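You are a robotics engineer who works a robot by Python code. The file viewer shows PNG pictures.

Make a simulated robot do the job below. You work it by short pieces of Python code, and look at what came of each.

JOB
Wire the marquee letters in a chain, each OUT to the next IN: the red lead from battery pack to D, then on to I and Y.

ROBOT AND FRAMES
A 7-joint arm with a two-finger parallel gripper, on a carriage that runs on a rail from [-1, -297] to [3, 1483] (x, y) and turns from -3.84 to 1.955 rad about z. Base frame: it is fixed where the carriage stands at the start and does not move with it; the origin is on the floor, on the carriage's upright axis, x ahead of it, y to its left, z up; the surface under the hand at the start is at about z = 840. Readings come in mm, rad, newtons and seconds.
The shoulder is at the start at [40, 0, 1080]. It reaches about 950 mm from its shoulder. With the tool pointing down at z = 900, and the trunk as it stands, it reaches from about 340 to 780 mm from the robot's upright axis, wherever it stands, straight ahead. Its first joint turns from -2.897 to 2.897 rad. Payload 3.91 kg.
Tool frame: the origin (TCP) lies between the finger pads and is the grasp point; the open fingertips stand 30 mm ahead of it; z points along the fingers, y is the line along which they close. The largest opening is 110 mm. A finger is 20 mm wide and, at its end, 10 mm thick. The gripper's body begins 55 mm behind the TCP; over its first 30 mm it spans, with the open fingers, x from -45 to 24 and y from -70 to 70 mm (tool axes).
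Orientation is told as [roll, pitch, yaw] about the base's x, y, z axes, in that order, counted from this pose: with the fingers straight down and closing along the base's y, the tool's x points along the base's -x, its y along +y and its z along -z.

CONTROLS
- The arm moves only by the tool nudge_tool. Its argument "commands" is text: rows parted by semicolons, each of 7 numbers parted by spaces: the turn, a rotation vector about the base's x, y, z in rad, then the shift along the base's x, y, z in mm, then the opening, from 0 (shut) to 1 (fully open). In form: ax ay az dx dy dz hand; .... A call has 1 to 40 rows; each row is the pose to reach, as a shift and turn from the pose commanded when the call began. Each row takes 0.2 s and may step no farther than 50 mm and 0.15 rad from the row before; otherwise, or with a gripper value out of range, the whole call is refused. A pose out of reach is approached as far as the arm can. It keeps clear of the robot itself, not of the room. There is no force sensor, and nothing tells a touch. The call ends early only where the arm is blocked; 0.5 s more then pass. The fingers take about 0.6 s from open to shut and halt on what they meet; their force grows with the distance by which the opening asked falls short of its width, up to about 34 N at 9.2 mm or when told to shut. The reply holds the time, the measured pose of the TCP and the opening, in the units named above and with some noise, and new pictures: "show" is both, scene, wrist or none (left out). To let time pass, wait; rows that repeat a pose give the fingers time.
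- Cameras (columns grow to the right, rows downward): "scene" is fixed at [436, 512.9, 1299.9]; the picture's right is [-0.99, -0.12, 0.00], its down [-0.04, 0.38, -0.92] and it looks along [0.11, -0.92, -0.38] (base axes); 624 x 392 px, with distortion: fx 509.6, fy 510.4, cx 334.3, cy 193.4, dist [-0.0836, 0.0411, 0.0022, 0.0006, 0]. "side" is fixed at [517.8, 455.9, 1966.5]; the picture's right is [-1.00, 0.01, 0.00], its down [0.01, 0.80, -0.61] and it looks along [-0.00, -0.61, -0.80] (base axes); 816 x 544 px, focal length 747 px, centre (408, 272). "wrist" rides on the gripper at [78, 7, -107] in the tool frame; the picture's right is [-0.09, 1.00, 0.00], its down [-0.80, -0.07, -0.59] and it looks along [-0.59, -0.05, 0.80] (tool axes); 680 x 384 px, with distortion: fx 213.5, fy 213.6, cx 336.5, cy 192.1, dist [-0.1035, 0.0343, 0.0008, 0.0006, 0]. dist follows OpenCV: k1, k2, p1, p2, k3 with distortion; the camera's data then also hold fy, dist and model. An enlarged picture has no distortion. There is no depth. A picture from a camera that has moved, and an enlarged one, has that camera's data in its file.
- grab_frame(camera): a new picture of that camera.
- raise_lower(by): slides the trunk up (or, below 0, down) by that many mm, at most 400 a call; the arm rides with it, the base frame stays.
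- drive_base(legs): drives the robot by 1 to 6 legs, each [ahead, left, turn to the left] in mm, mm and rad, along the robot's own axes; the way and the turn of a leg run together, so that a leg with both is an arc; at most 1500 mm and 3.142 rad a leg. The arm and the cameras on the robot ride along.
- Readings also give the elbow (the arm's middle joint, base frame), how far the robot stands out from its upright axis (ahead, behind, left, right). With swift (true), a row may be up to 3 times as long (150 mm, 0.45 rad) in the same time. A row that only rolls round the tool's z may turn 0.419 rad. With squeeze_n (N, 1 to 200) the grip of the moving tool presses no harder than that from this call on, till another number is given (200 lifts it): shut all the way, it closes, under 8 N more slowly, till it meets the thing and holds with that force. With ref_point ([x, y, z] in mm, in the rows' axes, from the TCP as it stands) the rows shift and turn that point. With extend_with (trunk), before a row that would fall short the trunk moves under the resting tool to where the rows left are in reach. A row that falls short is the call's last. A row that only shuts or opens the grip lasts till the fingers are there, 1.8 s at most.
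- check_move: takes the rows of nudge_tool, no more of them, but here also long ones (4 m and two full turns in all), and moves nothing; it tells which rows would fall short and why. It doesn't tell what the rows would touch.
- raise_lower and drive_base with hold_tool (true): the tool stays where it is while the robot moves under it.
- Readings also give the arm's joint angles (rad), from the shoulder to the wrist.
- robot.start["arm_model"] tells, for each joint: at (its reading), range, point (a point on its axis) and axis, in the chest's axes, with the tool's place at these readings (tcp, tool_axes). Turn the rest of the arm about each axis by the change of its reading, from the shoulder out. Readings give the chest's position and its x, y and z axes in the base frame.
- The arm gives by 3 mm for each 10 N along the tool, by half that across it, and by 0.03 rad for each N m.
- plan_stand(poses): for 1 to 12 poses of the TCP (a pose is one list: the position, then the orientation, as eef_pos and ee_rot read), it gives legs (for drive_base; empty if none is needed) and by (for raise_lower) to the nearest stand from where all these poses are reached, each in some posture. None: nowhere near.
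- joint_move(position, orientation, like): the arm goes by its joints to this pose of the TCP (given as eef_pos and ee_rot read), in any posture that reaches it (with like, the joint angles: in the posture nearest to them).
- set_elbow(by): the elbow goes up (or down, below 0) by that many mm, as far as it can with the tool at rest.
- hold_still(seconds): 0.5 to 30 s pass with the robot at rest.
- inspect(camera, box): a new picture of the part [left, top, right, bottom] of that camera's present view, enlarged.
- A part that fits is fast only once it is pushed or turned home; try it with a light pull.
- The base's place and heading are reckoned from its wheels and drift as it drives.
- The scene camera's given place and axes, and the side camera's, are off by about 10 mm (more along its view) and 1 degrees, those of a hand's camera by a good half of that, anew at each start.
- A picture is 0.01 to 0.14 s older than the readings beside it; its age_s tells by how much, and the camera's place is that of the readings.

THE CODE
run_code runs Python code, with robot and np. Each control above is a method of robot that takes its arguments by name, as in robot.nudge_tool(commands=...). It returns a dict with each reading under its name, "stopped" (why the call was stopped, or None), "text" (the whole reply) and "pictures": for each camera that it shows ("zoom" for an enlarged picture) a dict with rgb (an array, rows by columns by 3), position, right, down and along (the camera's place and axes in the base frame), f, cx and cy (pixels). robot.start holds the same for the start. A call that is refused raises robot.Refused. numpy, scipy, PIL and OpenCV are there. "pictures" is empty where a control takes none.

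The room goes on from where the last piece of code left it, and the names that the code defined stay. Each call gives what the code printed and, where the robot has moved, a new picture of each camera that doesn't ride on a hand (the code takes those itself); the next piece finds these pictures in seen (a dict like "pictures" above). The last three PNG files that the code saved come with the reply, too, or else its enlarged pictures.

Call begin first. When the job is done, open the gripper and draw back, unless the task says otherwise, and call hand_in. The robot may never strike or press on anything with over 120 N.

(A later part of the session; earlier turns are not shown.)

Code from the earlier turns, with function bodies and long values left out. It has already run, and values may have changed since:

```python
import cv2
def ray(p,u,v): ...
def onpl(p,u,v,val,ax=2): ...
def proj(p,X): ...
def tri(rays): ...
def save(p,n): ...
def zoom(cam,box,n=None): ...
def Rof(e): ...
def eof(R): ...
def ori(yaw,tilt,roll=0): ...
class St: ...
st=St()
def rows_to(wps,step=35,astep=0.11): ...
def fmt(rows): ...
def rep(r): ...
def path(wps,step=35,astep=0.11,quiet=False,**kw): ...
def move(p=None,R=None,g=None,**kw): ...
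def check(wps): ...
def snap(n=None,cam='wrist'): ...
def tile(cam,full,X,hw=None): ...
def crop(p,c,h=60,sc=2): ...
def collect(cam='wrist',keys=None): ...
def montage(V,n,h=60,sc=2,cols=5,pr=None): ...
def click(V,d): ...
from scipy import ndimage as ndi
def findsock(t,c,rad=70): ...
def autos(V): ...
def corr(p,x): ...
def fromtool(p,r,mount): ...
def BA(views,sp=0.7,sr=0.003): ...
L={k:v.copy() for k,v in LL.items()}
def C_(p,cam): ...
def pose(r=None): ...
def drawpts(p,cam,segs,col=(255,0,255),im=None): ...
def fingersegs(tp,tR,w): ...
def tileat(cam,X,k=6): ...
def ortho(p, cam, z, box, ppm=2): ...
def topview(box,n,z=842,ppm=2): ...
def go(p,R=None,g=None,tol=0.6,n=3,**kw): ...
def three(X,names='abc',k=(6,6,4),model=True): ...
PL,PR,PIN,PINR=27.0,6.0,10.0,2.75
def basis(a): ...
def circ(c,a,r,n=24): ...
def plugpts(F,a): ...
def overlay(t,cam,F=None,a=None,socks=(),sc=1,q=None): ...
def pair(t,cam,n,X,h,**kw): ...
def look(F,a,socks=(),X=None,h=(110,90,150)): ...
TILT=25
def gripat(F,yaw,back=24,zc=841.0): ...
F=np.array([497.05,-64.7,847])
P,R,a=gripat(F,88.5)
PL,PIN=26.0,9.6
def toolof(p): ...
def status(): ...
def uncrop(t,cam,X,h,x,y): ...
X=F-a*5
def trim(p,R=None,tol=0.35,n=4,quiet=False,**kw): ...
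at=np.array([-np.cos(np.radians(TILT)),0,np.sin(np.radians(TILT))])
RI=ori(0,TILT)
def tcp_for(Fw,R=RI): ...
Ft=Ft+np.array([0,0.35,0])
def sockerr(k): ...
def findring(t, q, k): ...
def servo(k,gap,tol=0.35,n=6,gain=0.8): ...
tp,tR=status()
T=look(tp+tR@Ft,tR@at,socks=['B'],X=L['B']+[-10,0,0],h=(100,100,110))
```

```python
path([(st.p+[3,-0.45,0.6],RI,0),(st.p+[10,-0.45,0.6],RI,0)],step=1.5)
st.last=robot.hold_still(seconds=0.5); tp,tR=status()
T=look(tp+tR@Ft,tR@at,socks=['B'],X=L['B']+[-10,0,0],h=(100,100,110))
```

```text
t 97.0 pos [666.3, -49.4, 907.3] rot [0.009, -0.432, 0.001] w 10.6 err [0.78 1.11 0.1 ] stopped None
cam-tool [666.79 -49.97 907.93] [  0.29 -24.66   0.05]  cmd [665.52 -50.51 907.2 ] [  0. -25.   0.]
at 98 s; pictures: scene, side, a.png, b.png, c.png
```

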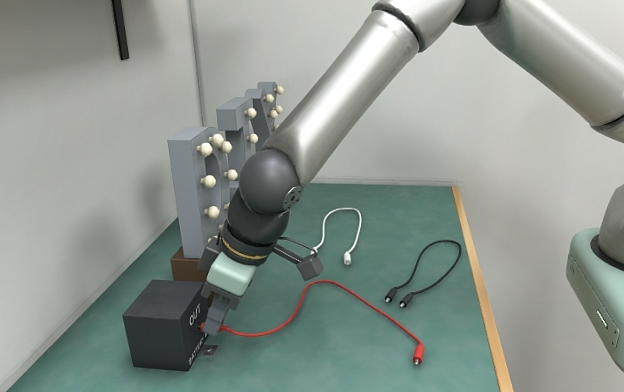

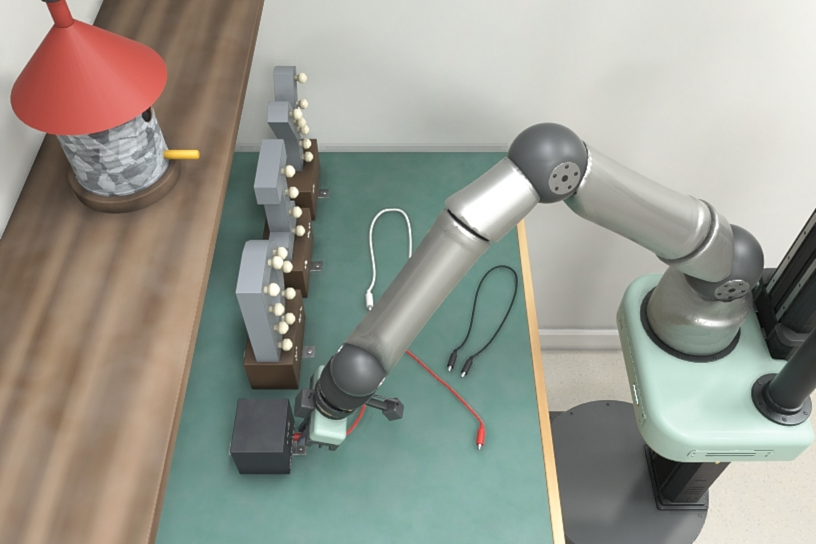

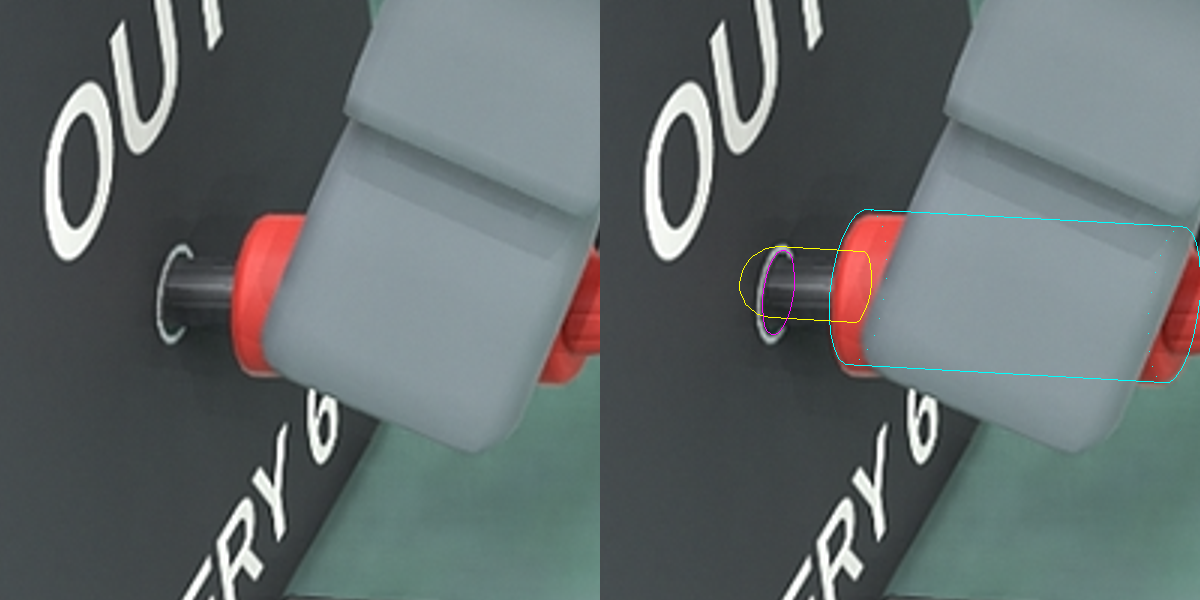

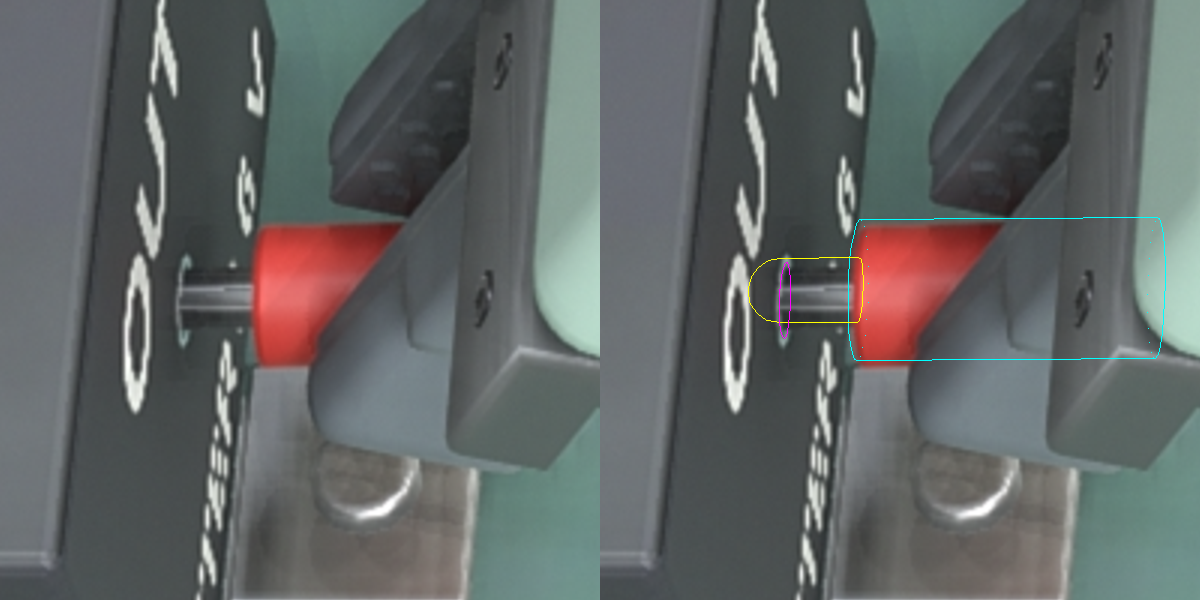

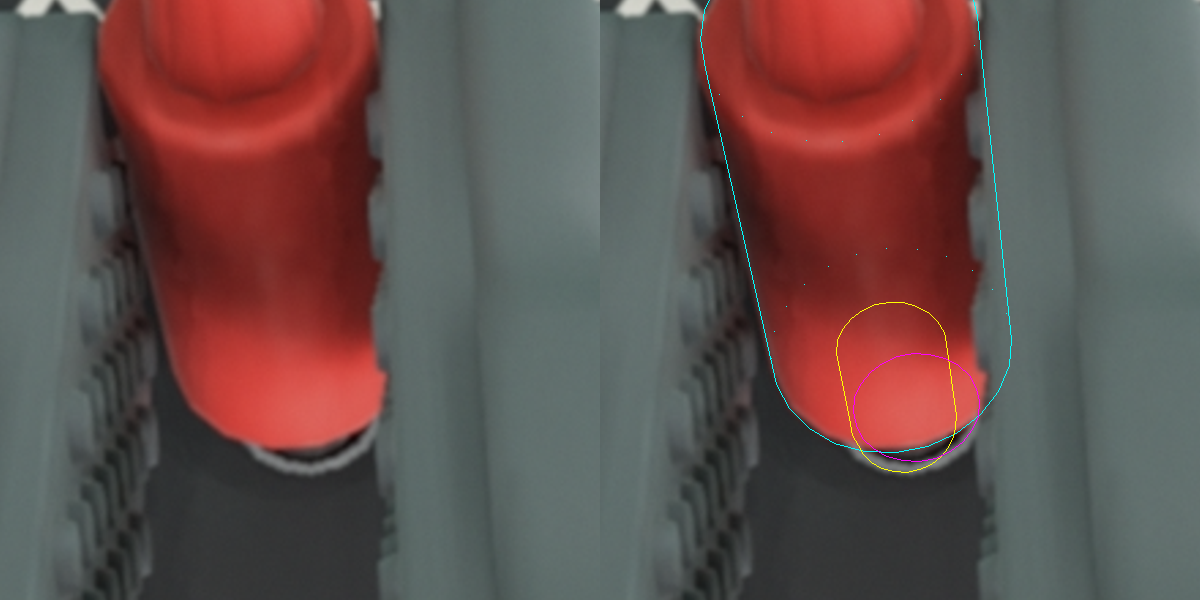

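```python
move(st.p+[7,0.3,-0.1],step=1.0)
st.last=robot.hold_still(seconds=0.5); tp,tR=status()
T=look(tp+tR@Ft,tR@at,socks=['B'],X=L['B']+[-10,0,0],h=(100,100,110))
```

```text
t 99.4 pos [669.0, -47.6, 907.6] rot [0.003, -0.425, 0.0] w 10.6 err [-3.52  2.61  0.5 ] stopped None
cam-tool [668.94 -48.33 908.85] [  0.06 -24.21  -0.06]  cmd [672.52 -50.21 907.1 ] [  0. -25.   0.]
at 100 s; pictures: scene, side, a.png, b.png, c.png
```

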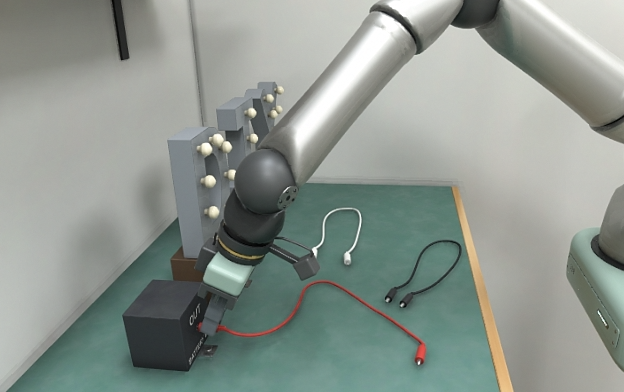

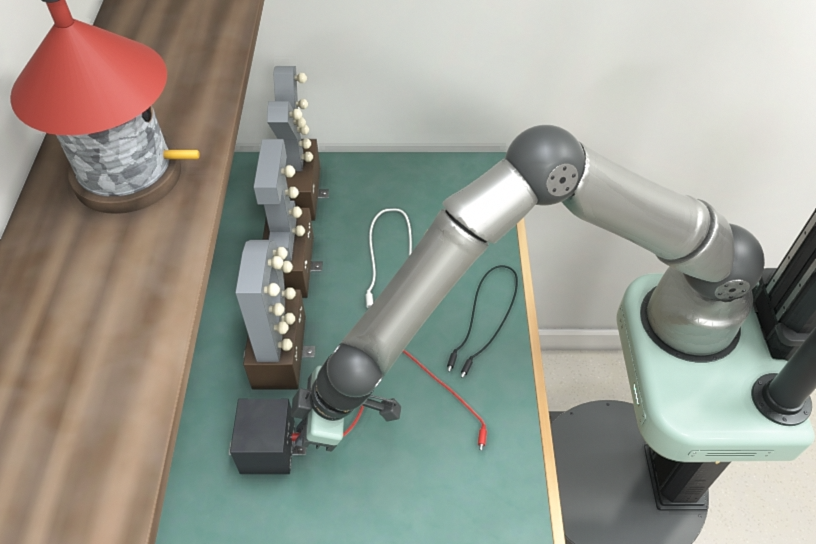

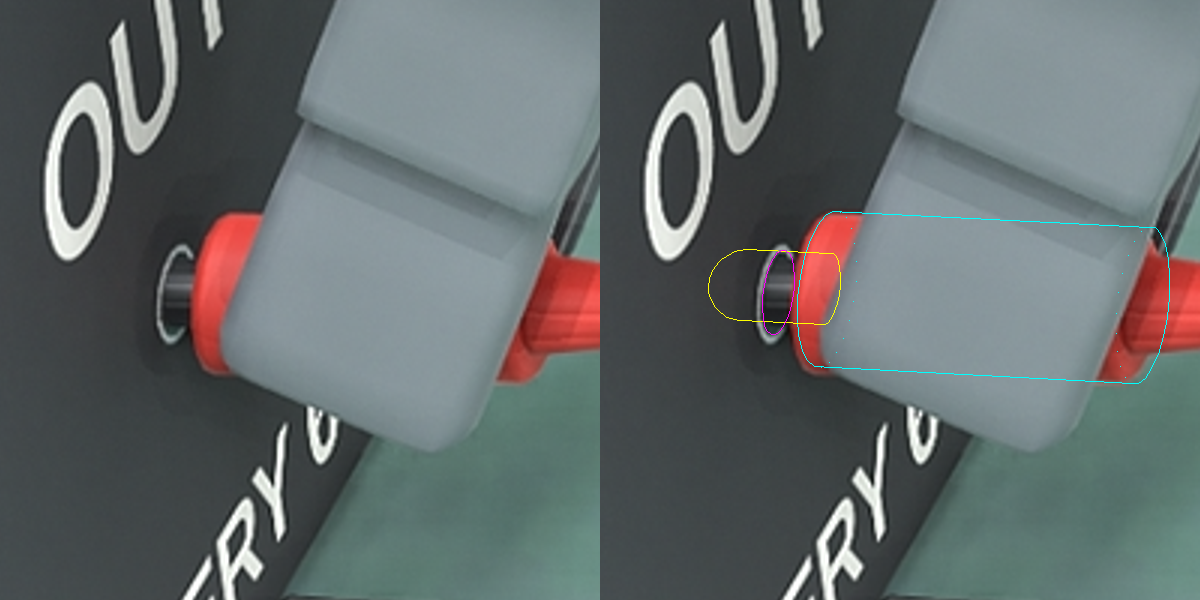

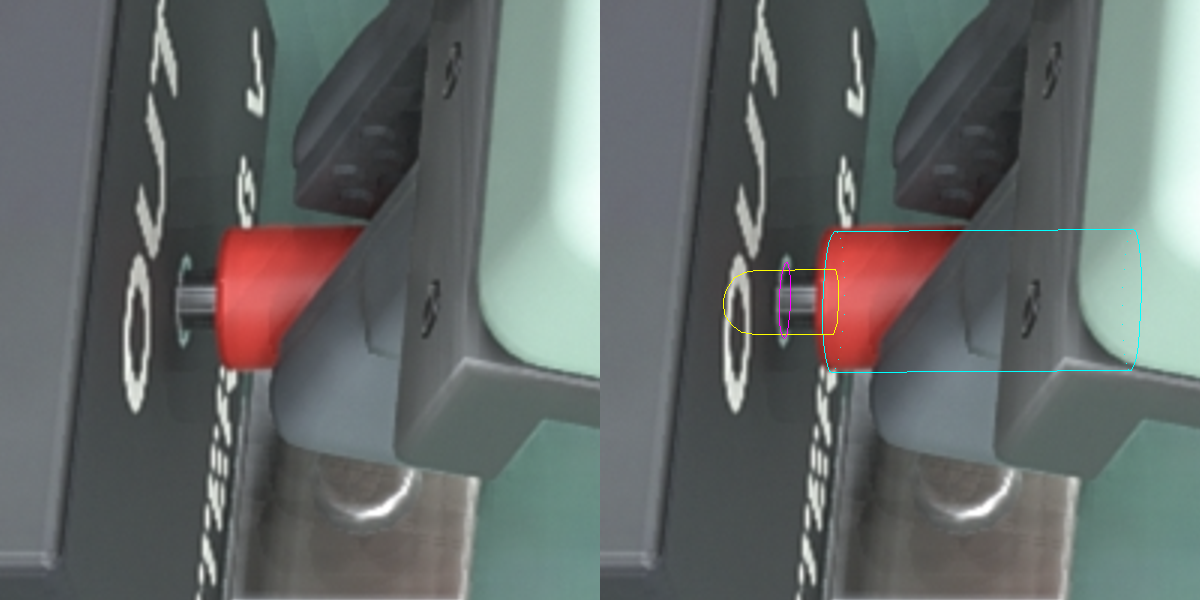

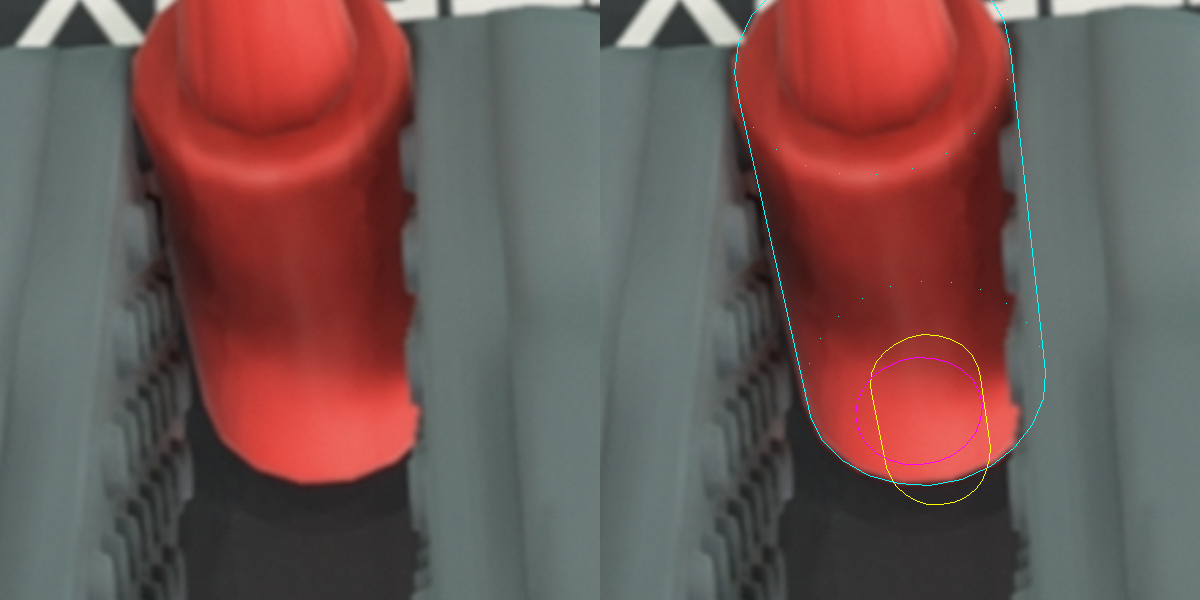

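```python
move(st.p+[3,0,-0.6],step=0.75)
st.last=robot.hold_still(seconds=0.5); tp,tR=status()
T=look(tp+tR@Ft,tR@at,socks=['B'],X=L['B']+[-10,0,0],h=(100,100,110))
```

```text
t 101.2 pos [673.5, -48.1, 908.8] rot [0.004, -0.428, -0.002] w 10.6 err [-2.02  2.11  2.3 ] stopped None
cam-tool [672.94 -48.5  908.86] [  0.24 -24.48  -0.12]  cmd [675.52 -50.21 906.5 ] [  0. -25.   0.]
at 102 s; pictures: scene, side, a.png, b.png, c.png
```

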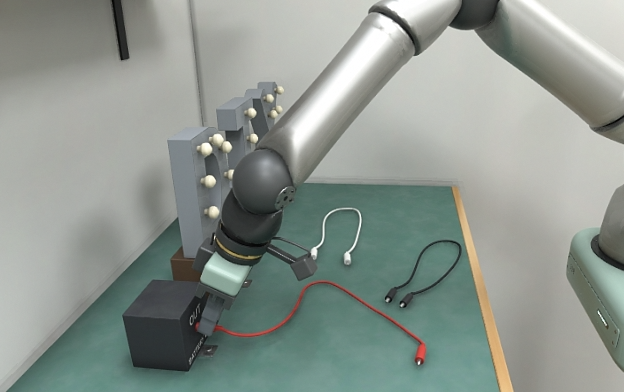

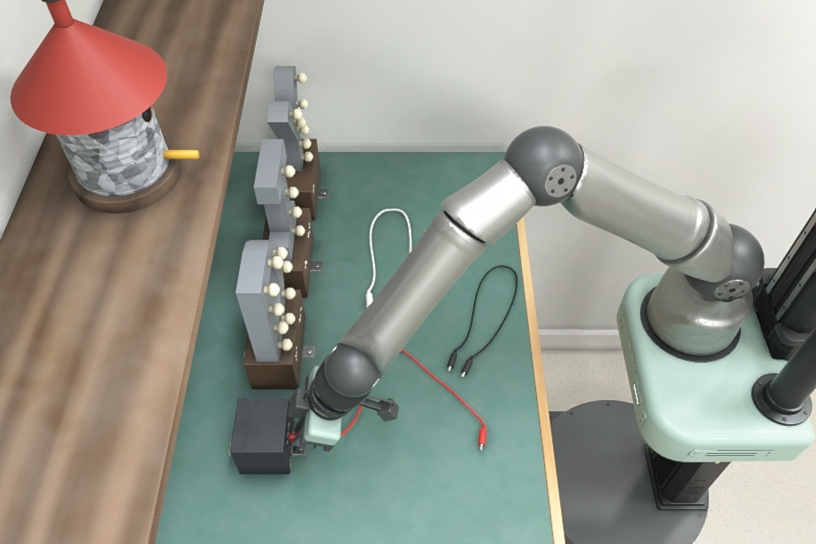

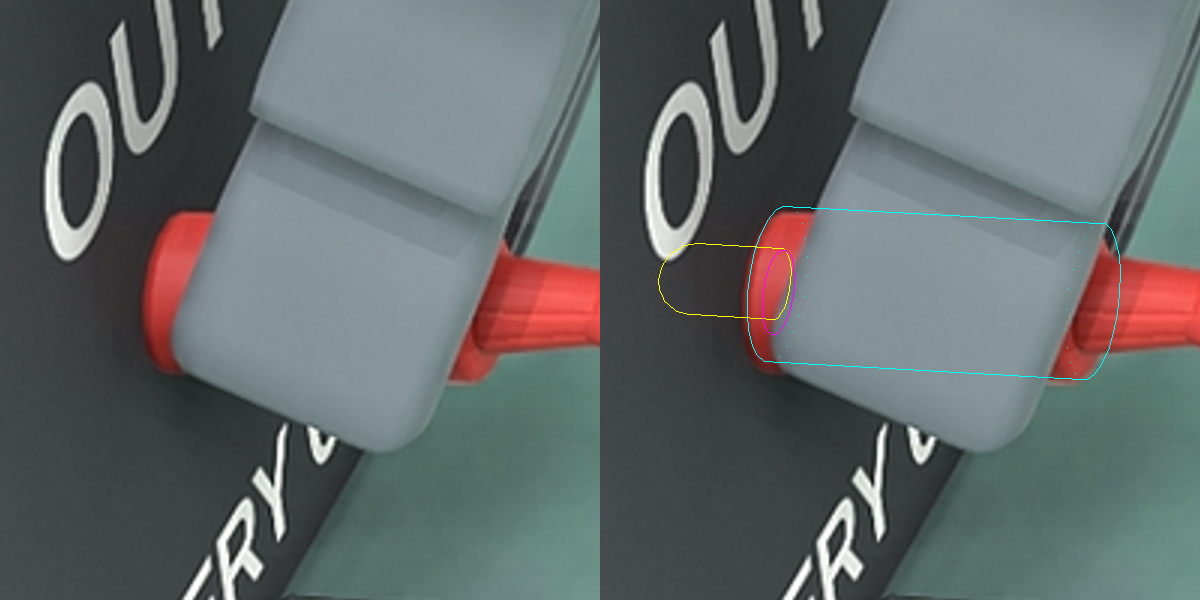

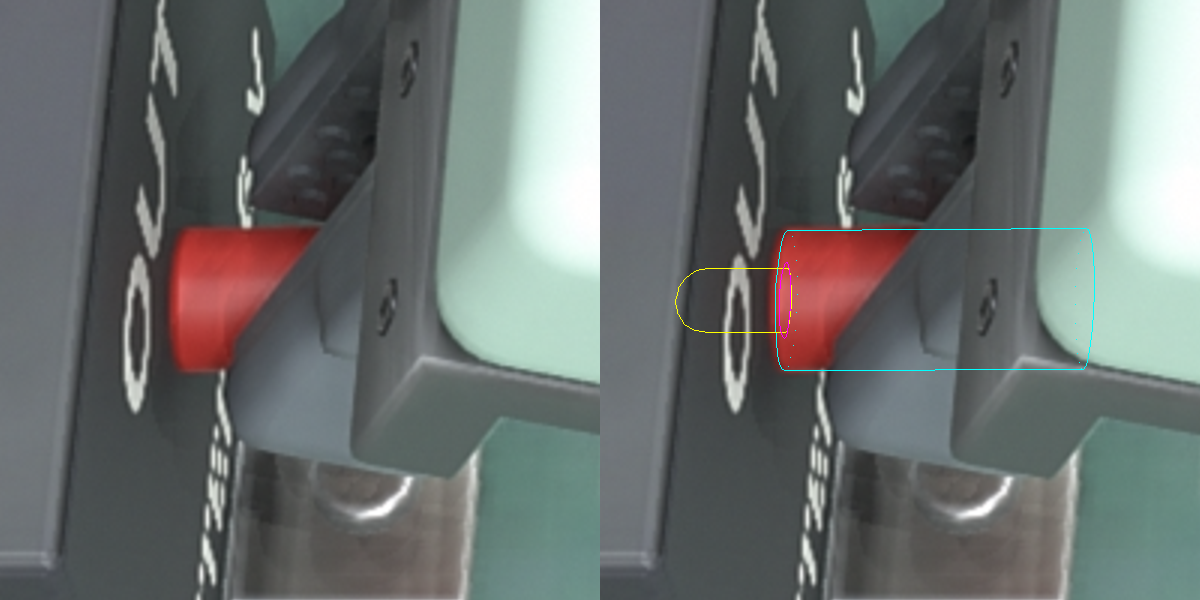

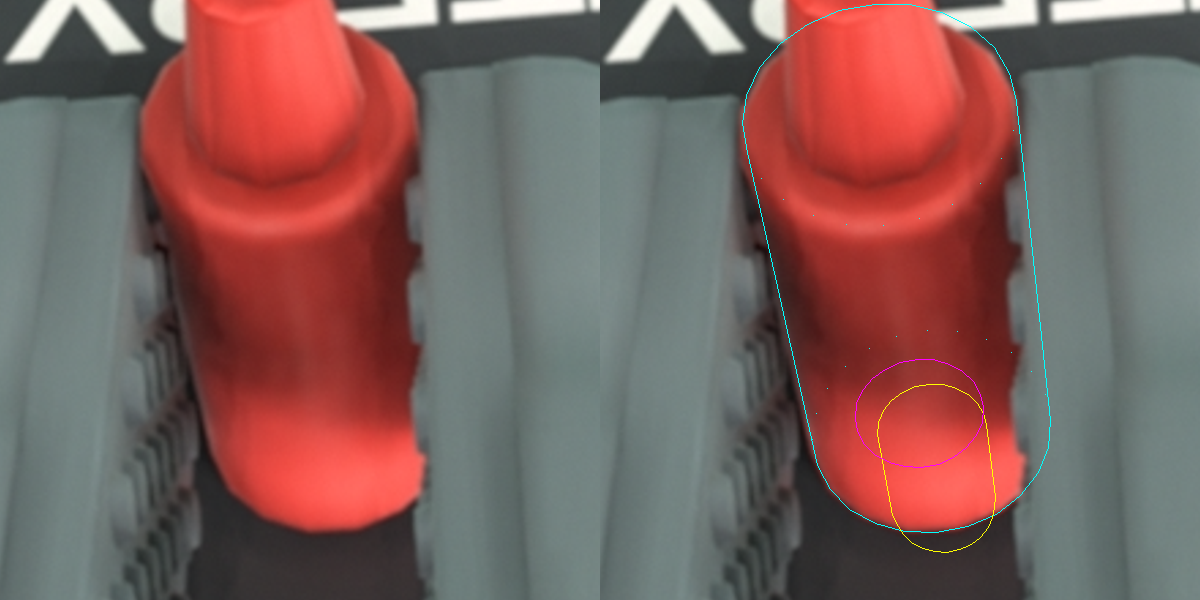

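```python
def redmask(rgb):
    r=rgb.astype(float); return (r[...,0]>1.6*r[...,1])&(r[...,0]>90)
def profile(cam,k,off=(0,0,0),xs=np.arange(-12,6,0.05)):
    t=tileat(cam,L[k]); q=C_(t,cam); P=L[k]+np.array(off)+np.outer(xs,[1,0,0]); uv=proj(q,P)
    return xs,np.stack([ndi.map_coordinates(t['rgb'][...,c].astype(float),[uv[1],uv[0]],order=1) for c in range(3)],1),t
def front(k,col='red'):
    out=[]
    for cam in('side','scene'):
        xs,c,t=profile(cam,k)
        m=(c[:,0]>1.7*c[:,1])&(c[:,0]>90) if col=='red' else c.min(1)>135
        out.append(round(float(xs[m].max()),2) if m.any() else None)
    return out
print('now',front('B'))
pB=st.p.copy()
for dx,dz in [(1.5,0),(-3.5,0.7),(-5,0.7),(-3,0.7)]:
    move(pB+[dx,0,dz],step=1,quiet=True); st.last=robot.hold_still(seconds=0.5); tp,tR=status(); print(dx,front('B'))
```

```text
now [1.45, 3.0]
cam-tool [673.23 -48.34 907.84] [  0.28 -24.37  -0.08]  cmd [677.02 -50.21 906.5 ] [  0. -25.   0.]
1.5 [1.5, 3.05]
cam-tool [673.68 -47.91 908.51] [  0.25 -24.95  -0.14]  cmd [672.02 -50.21 907.2 ] [  0. -25.   0.]
-3.5 [1.45, 3.0]
cam-tool [673.21 -49.1  907.9 ] [  0.3  -25.15  -0.03]  cmd [670.52 -50.21 907.2 ] [  0. -25.   0.]
-5 [1.45, 3.0]
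cam-tool [673.18 -48.83 908.41] [  0.29 -24.85  -0.08]  cmd [672.52 -50.21 907.2 ] [  0. -25.   0.]
-3 [1.45, 3.0]
at 107 s; pictures: scene, side, 409_zoom.png, 414_zoom.png, 416_zoom.png
```

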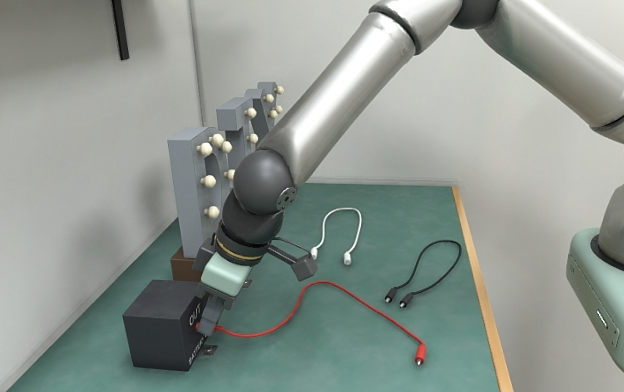

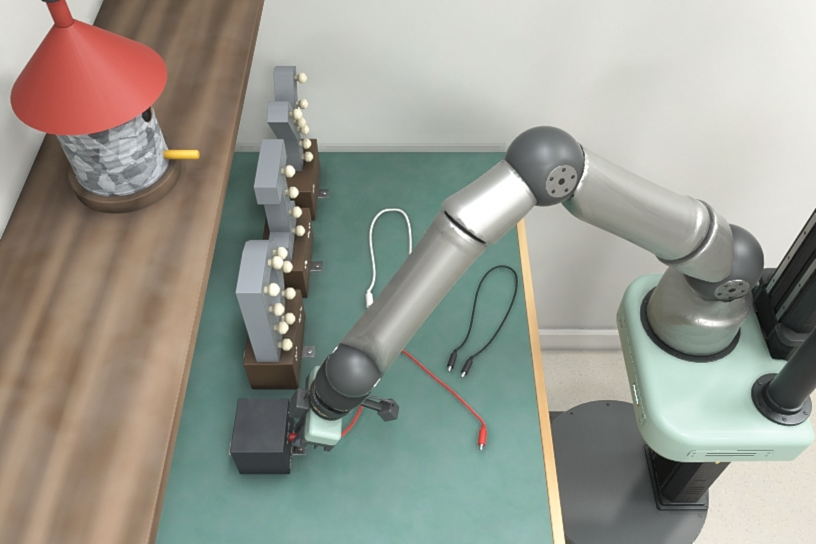

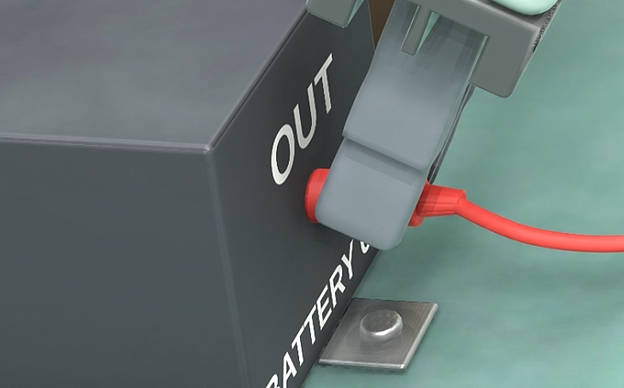

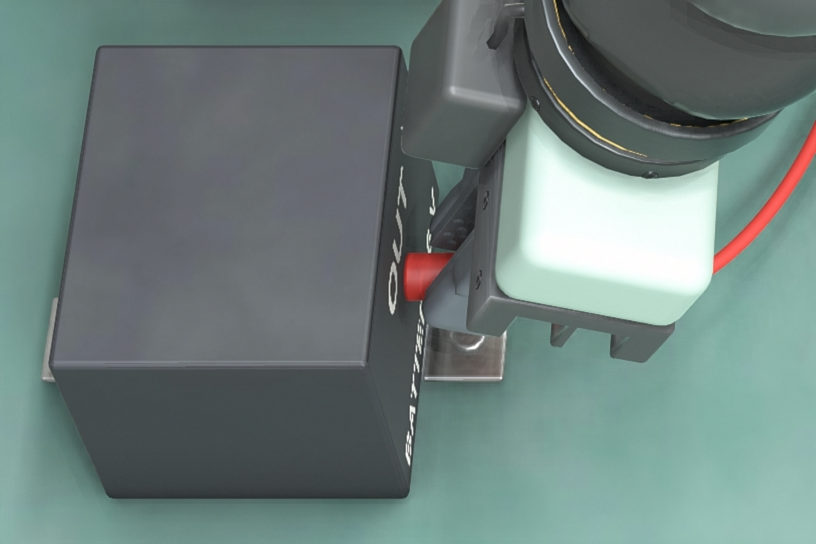

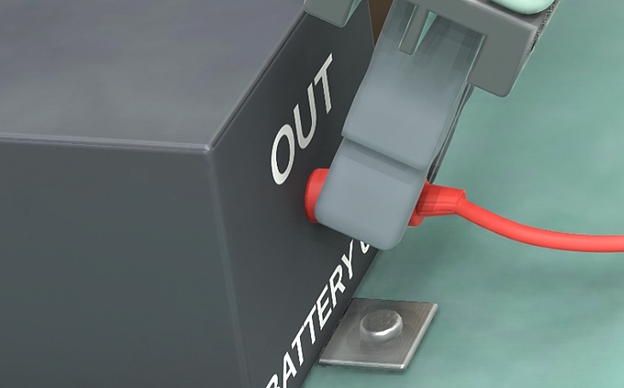

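```python
def release():
    move(g=24/110,quiet=True); robot.hold_still(seconds=0.6)
    move(st.p+[-10,0,22],step=6,quiet=True); move(st.p+[-50,0,45],step=20)
release()
print(front('B'))
move([470,-330,1000],ori(45,20),26/110)
t=topview((280,720,-400,50),'a.png',z=847,ppm=2)
save(tileat('scene',L['B']+[-15,0,0]),'b.png')
Cc=C_(seen['scene'],'scene');Sc=C_(seen['side'],'side')
for a_,b_ in [((216.5,242),(287,344.5)),((205.5,149),(273,289.5)),((256.5,187.5),(300,230.5)),((279,158.5),(309,157))]:
    print(tri([ray(Cc,*a_),ray(Sc,*b_)]))
```

```text
t 110.6 pos [612.8, -48.4, 975.5] rot [0.005, -0.433, 0.0] w 24.1 err [0.28 1.81 1.3 ] stopped None
[1.55, 3.0]
t 113.0 pos [471.3, -328.9, 1001.1] rot [-0.004, -0.35, 0.789] w 26.1 err [1.3 1.1 1.1] stopped None
(array([ 709.45, -178.44,  945.07]), array([0.57, 0.57]))
(array([ 710.42, -177.69, 1095.53]), array([0.19, 0.19]))
(array([ 709.6 , -418.41,  945.2 ]), array([1.17, 1.17]))
(array([ 707.29, -606.23,  946.34]), array([0.52, 0.52]))
at 113 s; pictures: scene, side, a.png, b.png
```

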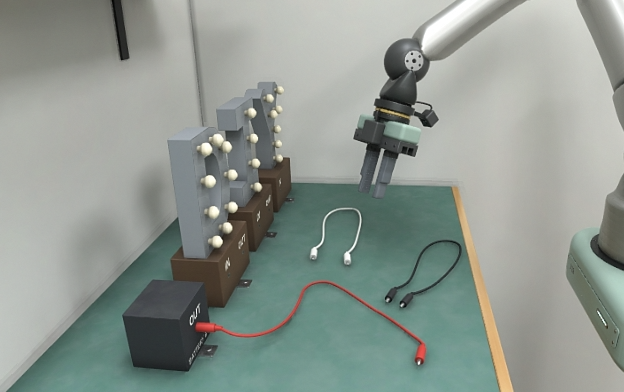

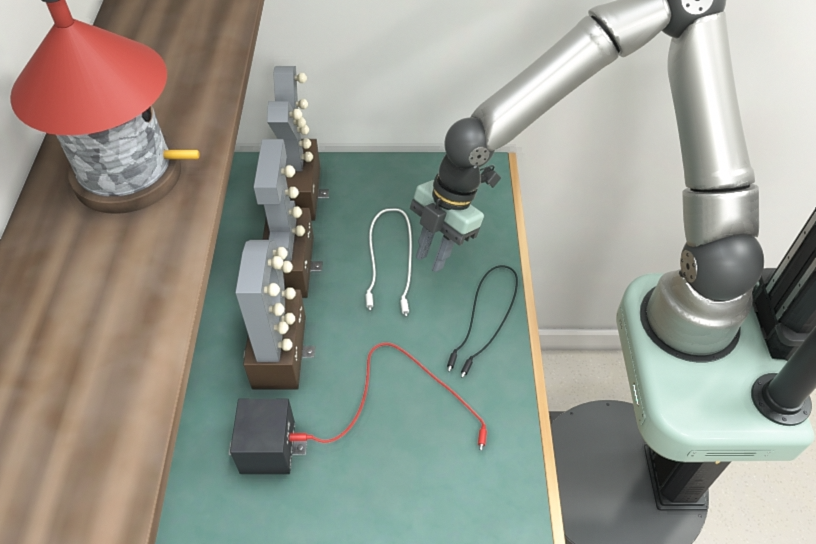

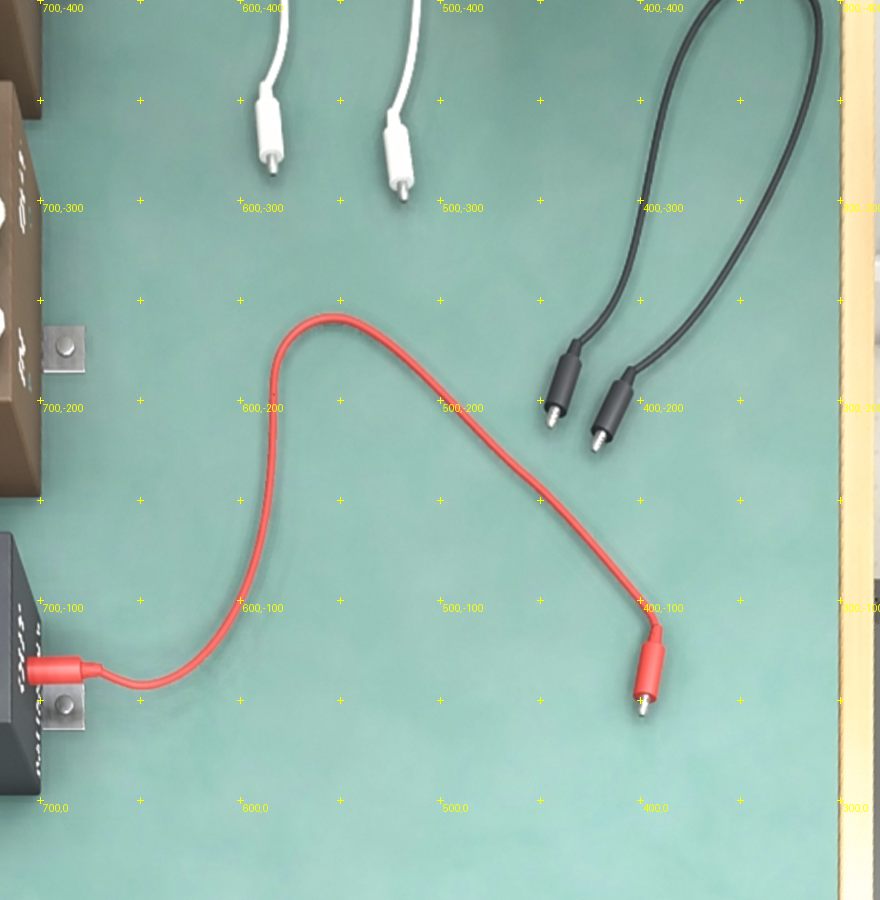

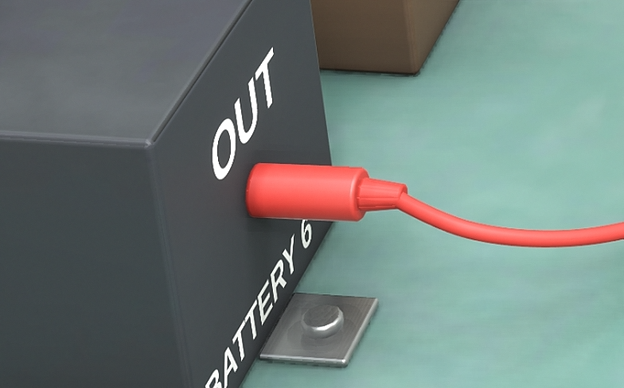

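```python
def colmask(rgb,col):
    r=rgb.astype(float)
    if col=='red': return np.clip((r[...,0]-r[...,1]-10)/50,0,1)
    if col=='white': return np.clip((r[...,0]-150)/40,0,1)*np.clip((22-(r[...,1]-r[...,0]))/10,0,1)
    return np.clip((22-(r[...,1]-r[...,0]))/14,0,1)*np.clip((135-r[...,1])/20,0,1)
def avec(yaw,pitch=0): y,p=np.radians([yaw,pitch]); return np.array([np.cos(y)*np.cos(p),np.sin(y)*np.cos(p),np.sin(p)])
def fitplug(F0,yaw0,col,cams=('side','scene')):
    from scipy.optimize import minimize
    D=[]
    for cam in cams:
        t=tileat(cam,np.array(F0)-avec(yaw0)*8); m=ndi.gaussian_filter(colmask(t['rgb'],col),1.0); D.append((C_(t,cam),m))
    def cost(x):
        F=np.array([x[0],x[1],847.]);a=avec(x[2]);c=0
        for q,m in D:
            P=np.vstack([circ(F,a,PR),circ(F-a*(PL-0.8),a,PR)]); h=cv2.convexHull(proj(q,P).T.astype(np.float32))[:,0]
            img=np.zeros(m.shape,np.uint8); cv2.fillConvexPoly(img,np.round(h*16).astype(np.int32),255,cv2.LINE_AA,4)
            c-=((img/255.)*(2*m-1)).sum()/1000
        return c
    x0=np.array([F0[0],F0[1],yaw0],float)
    so=minimize(cost,x0,method='Nelder-Mead',options=dict(initial_simplex=x0+np.vstack([np.zeros(3),np.diag([2,2,4.])]),xatol=.03,fatol=1e-4))
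    return np.array([so.x[0],so.x[1],847.]),so.x[2]
F,yaw=fitplug([397.3,-52,847],82,'red'); print(F,yaw)
def hover(F,yaw):
    P,R,a=gripat(F,yaw); 
    move(P+[0,0,70],R,26/110,step=30); move(P+[0,0,14],R,step=12); st.last=robot.hold_still(seconds=0.5); status()
    return P,R,a
P,R,a=hover(F,yaw)
T=look(F,a,h=(130,110,180))
```

```text
[397.16 -53.1  847.  ] 79.90144974288916
t 115.2 pos [395.3, -80.4, 942.8] rot [0.002, -0.432, 1.392] w 26.1 err [ 2.99 -0.11  0.38] stopped None
t 116.7 pos [393.8, -81.1, 886.8] rot [0.002, -0.437, 1.394] w 26.1 err [ 1.49 -0.81  0.38] stopped None
cam-tool [394.49 -80.38 886.92] [  0.1  -24.9   79.82]  cmd [392.31 -80.29 886.42] [  0.  -25.   79.9]
at 117 s; pictures: scene, side, a.png, b.png, c.png
```

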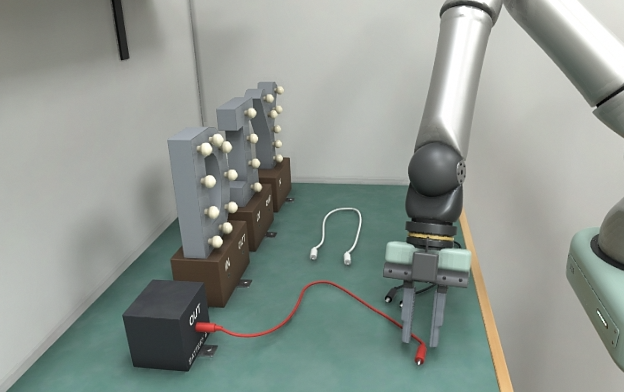

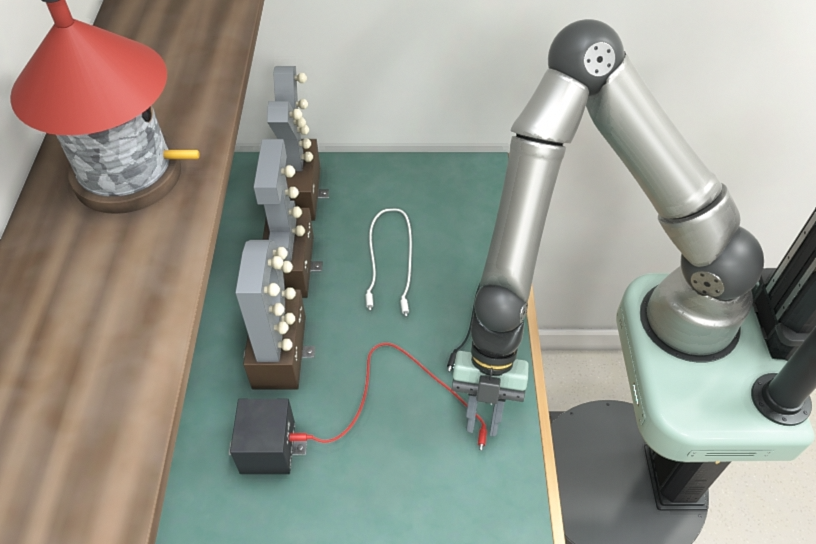

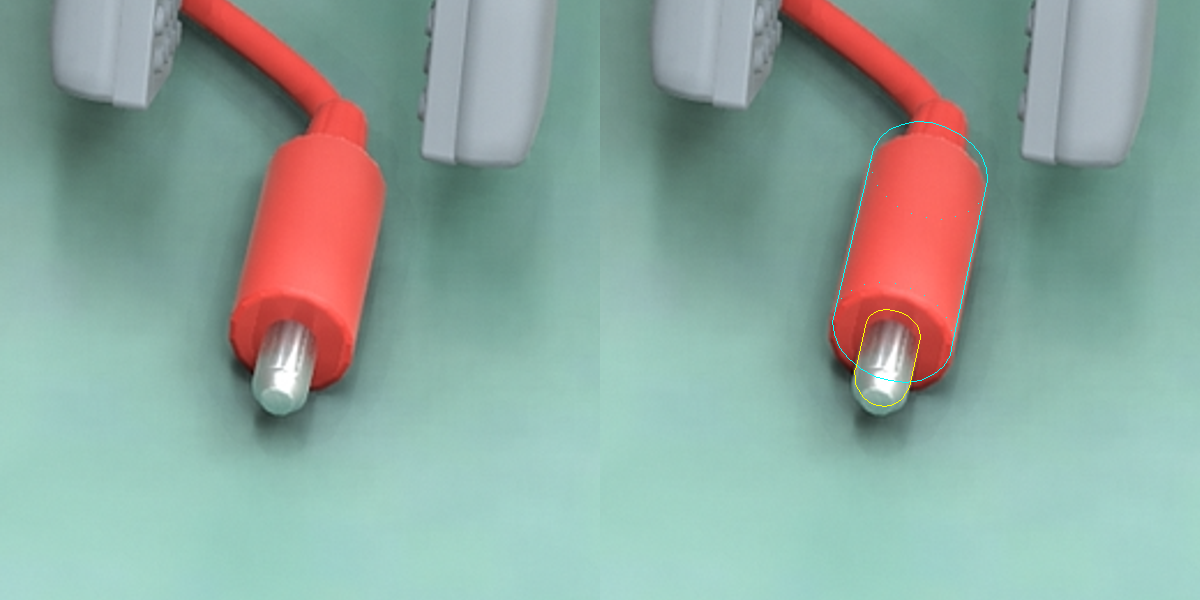

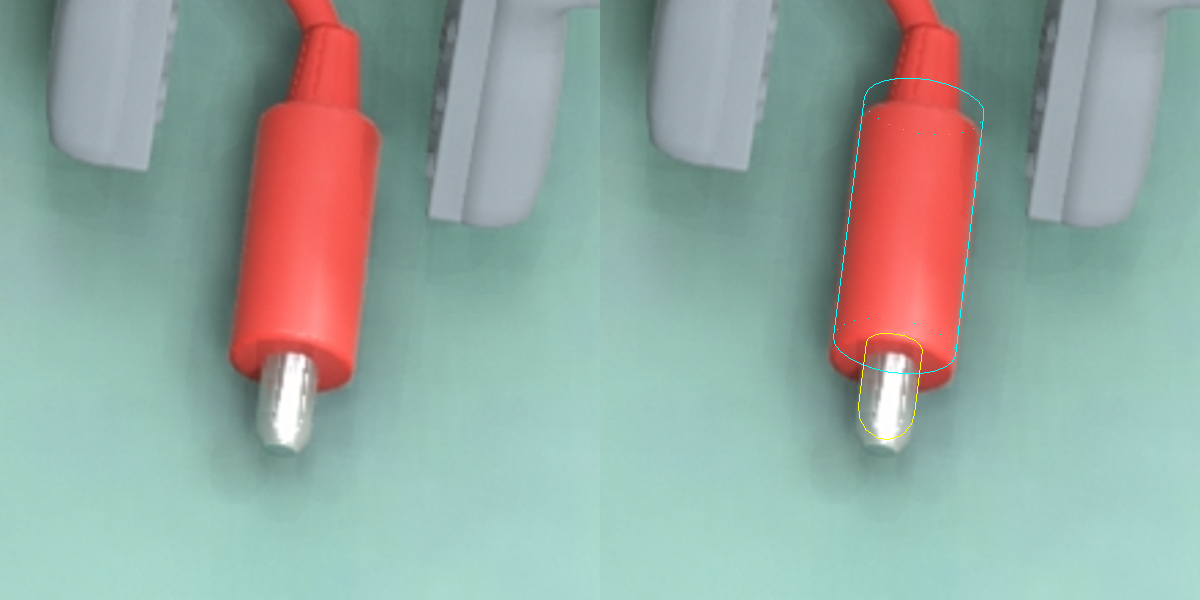

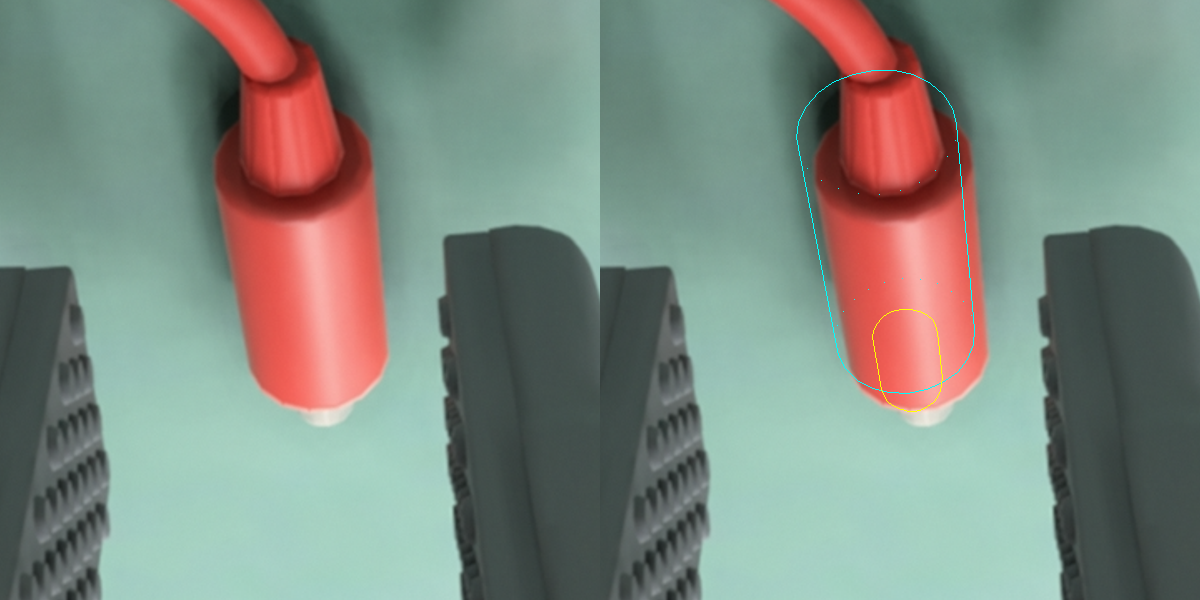

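```python
F=F+1.8*a
P,R,a=gripat(F,yaw)
OFF=np.array([2.2,0.6,0.3])
move(P-OFF+[0,0,6],step=4,quiet=True); move(P-OFF,step=2); st.last=robot.hold_still(seconds=0.5); tp,tR=status(); print(P)
T=look(F,a,h=(130,110,180))
```

```text
t 118.9 pos [392.7, -78.6, 872.1] rot [-0.001, -0.435, 1.393] w 26.1 err [ 2.27  0.51 -0.02] stopped None
cam-tool [393.57 -80.5  873.51] [  0.01 -24.74  79.79]  cmd [390.43 -79.11 872.12] [  0.  -25.   79.9]
[392.63 -78.51 872.42]
at 119 s; pictures: scene, side, a.png, b.png, c.png
```

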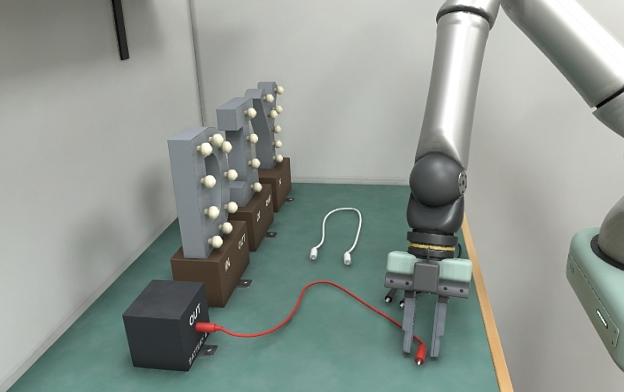

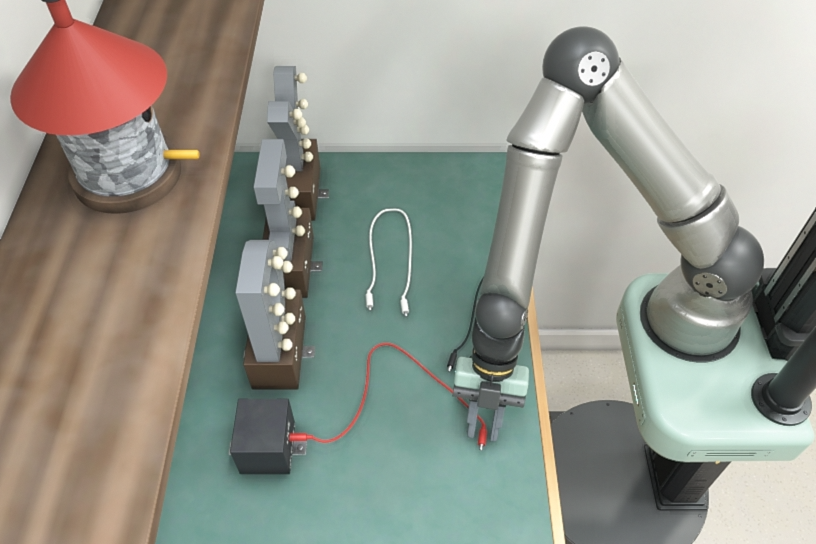

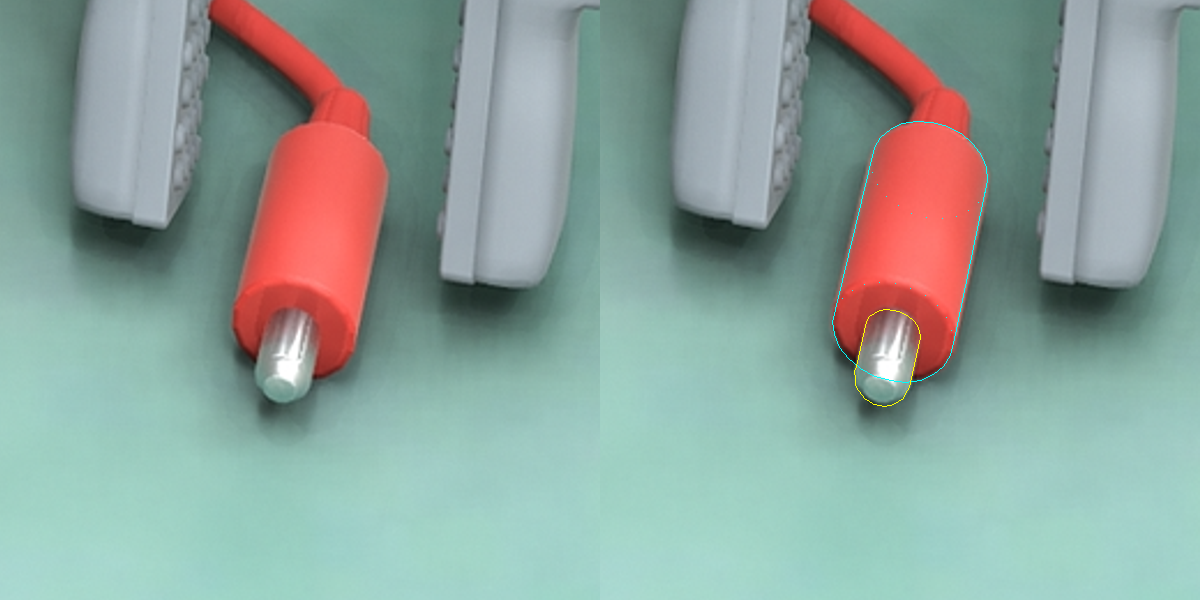

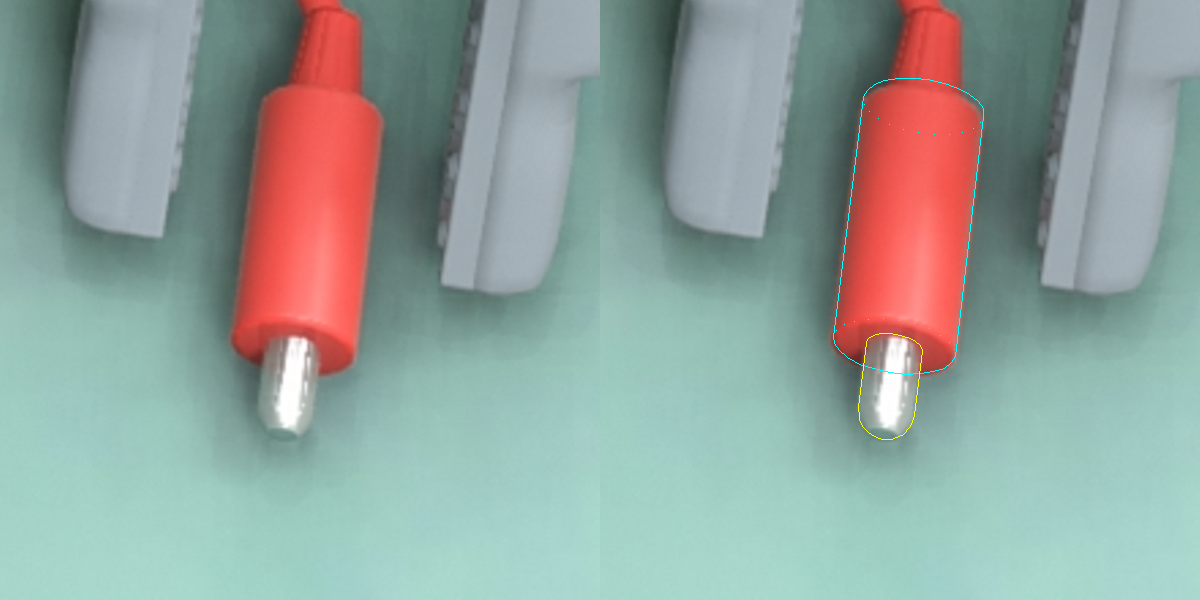

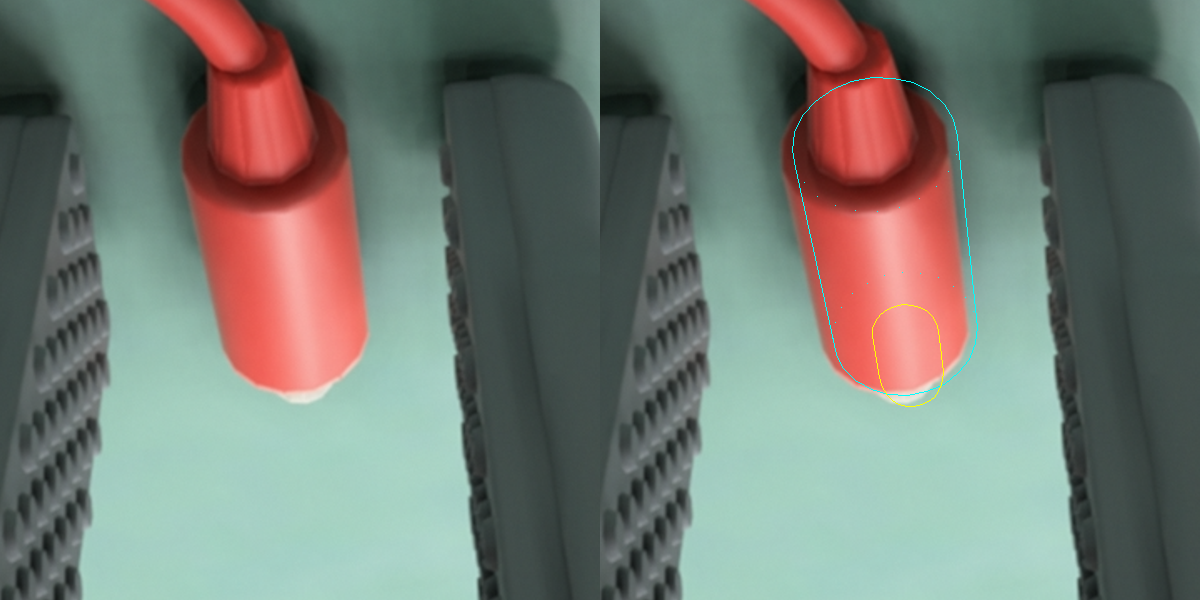

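```python
Ft0=Ft.copy()
def grasp():
    move(g=0.0,squeeze_n=200,quiet=True); st.last=robot.hold_still(seconds=1); print('width',st.last['gripper_width'])
    assert 9<st.last['gripper_width']<12.5
    move(st.p+[0,0,45],step=8); st.last=robot.hold_still(seconds=0.5)
grasp()
OFFI=np.array([1.5,1.5,0.6])
path([([500,-130,935],ori(45,TILT),0),(tcp_for(L['Di']+[-70,0,15]),RI,0),(tcp_for(L['Di']+[-40,0,0])-OFFI,RI,0)],step=18,astep=0.07)
move(tcp_for(L['Di']+[-18,0,0])-OFFI,step=6)
st.last=robot.hold_still(seconds=0.5); tp,tR=status()
print(sockerr('Di')[0])
T=look(tp+tR@Ft,tR@at,socks=['Di'],X=L['Di']+[-15,0,0],h=(100,100,150))
```

```text
width 10.5
t 122.7 pos [392.2, -78.2, 918.3] rot [0.001, -0.435, 1.393] w 10.5 err [1.77 0.91 1.18] stopped None
t 128.2 pos [631.2, -189.7, 907.5] rot [-0.003, -0.434, 0.005] w 10.5 err [0.1  0.36 0.52] stopped None
t 129.3 pos [653.7, -190.4, 907.4] rot [-0.003, -0.434, 0.005] w 10.5 err [ 0.6  -0.34  0.42] stopped None
cam-tool [ 653.54 -190.61  907.34] [ -0.14 -24.9    0.28]  cmd [ 653.1  -190.06  906.98] [  0. -25.   0.]
[ 9.51  1.06 -0.58]
at 130 s; pictures: scene, side, a.png, b.png, c.png
```

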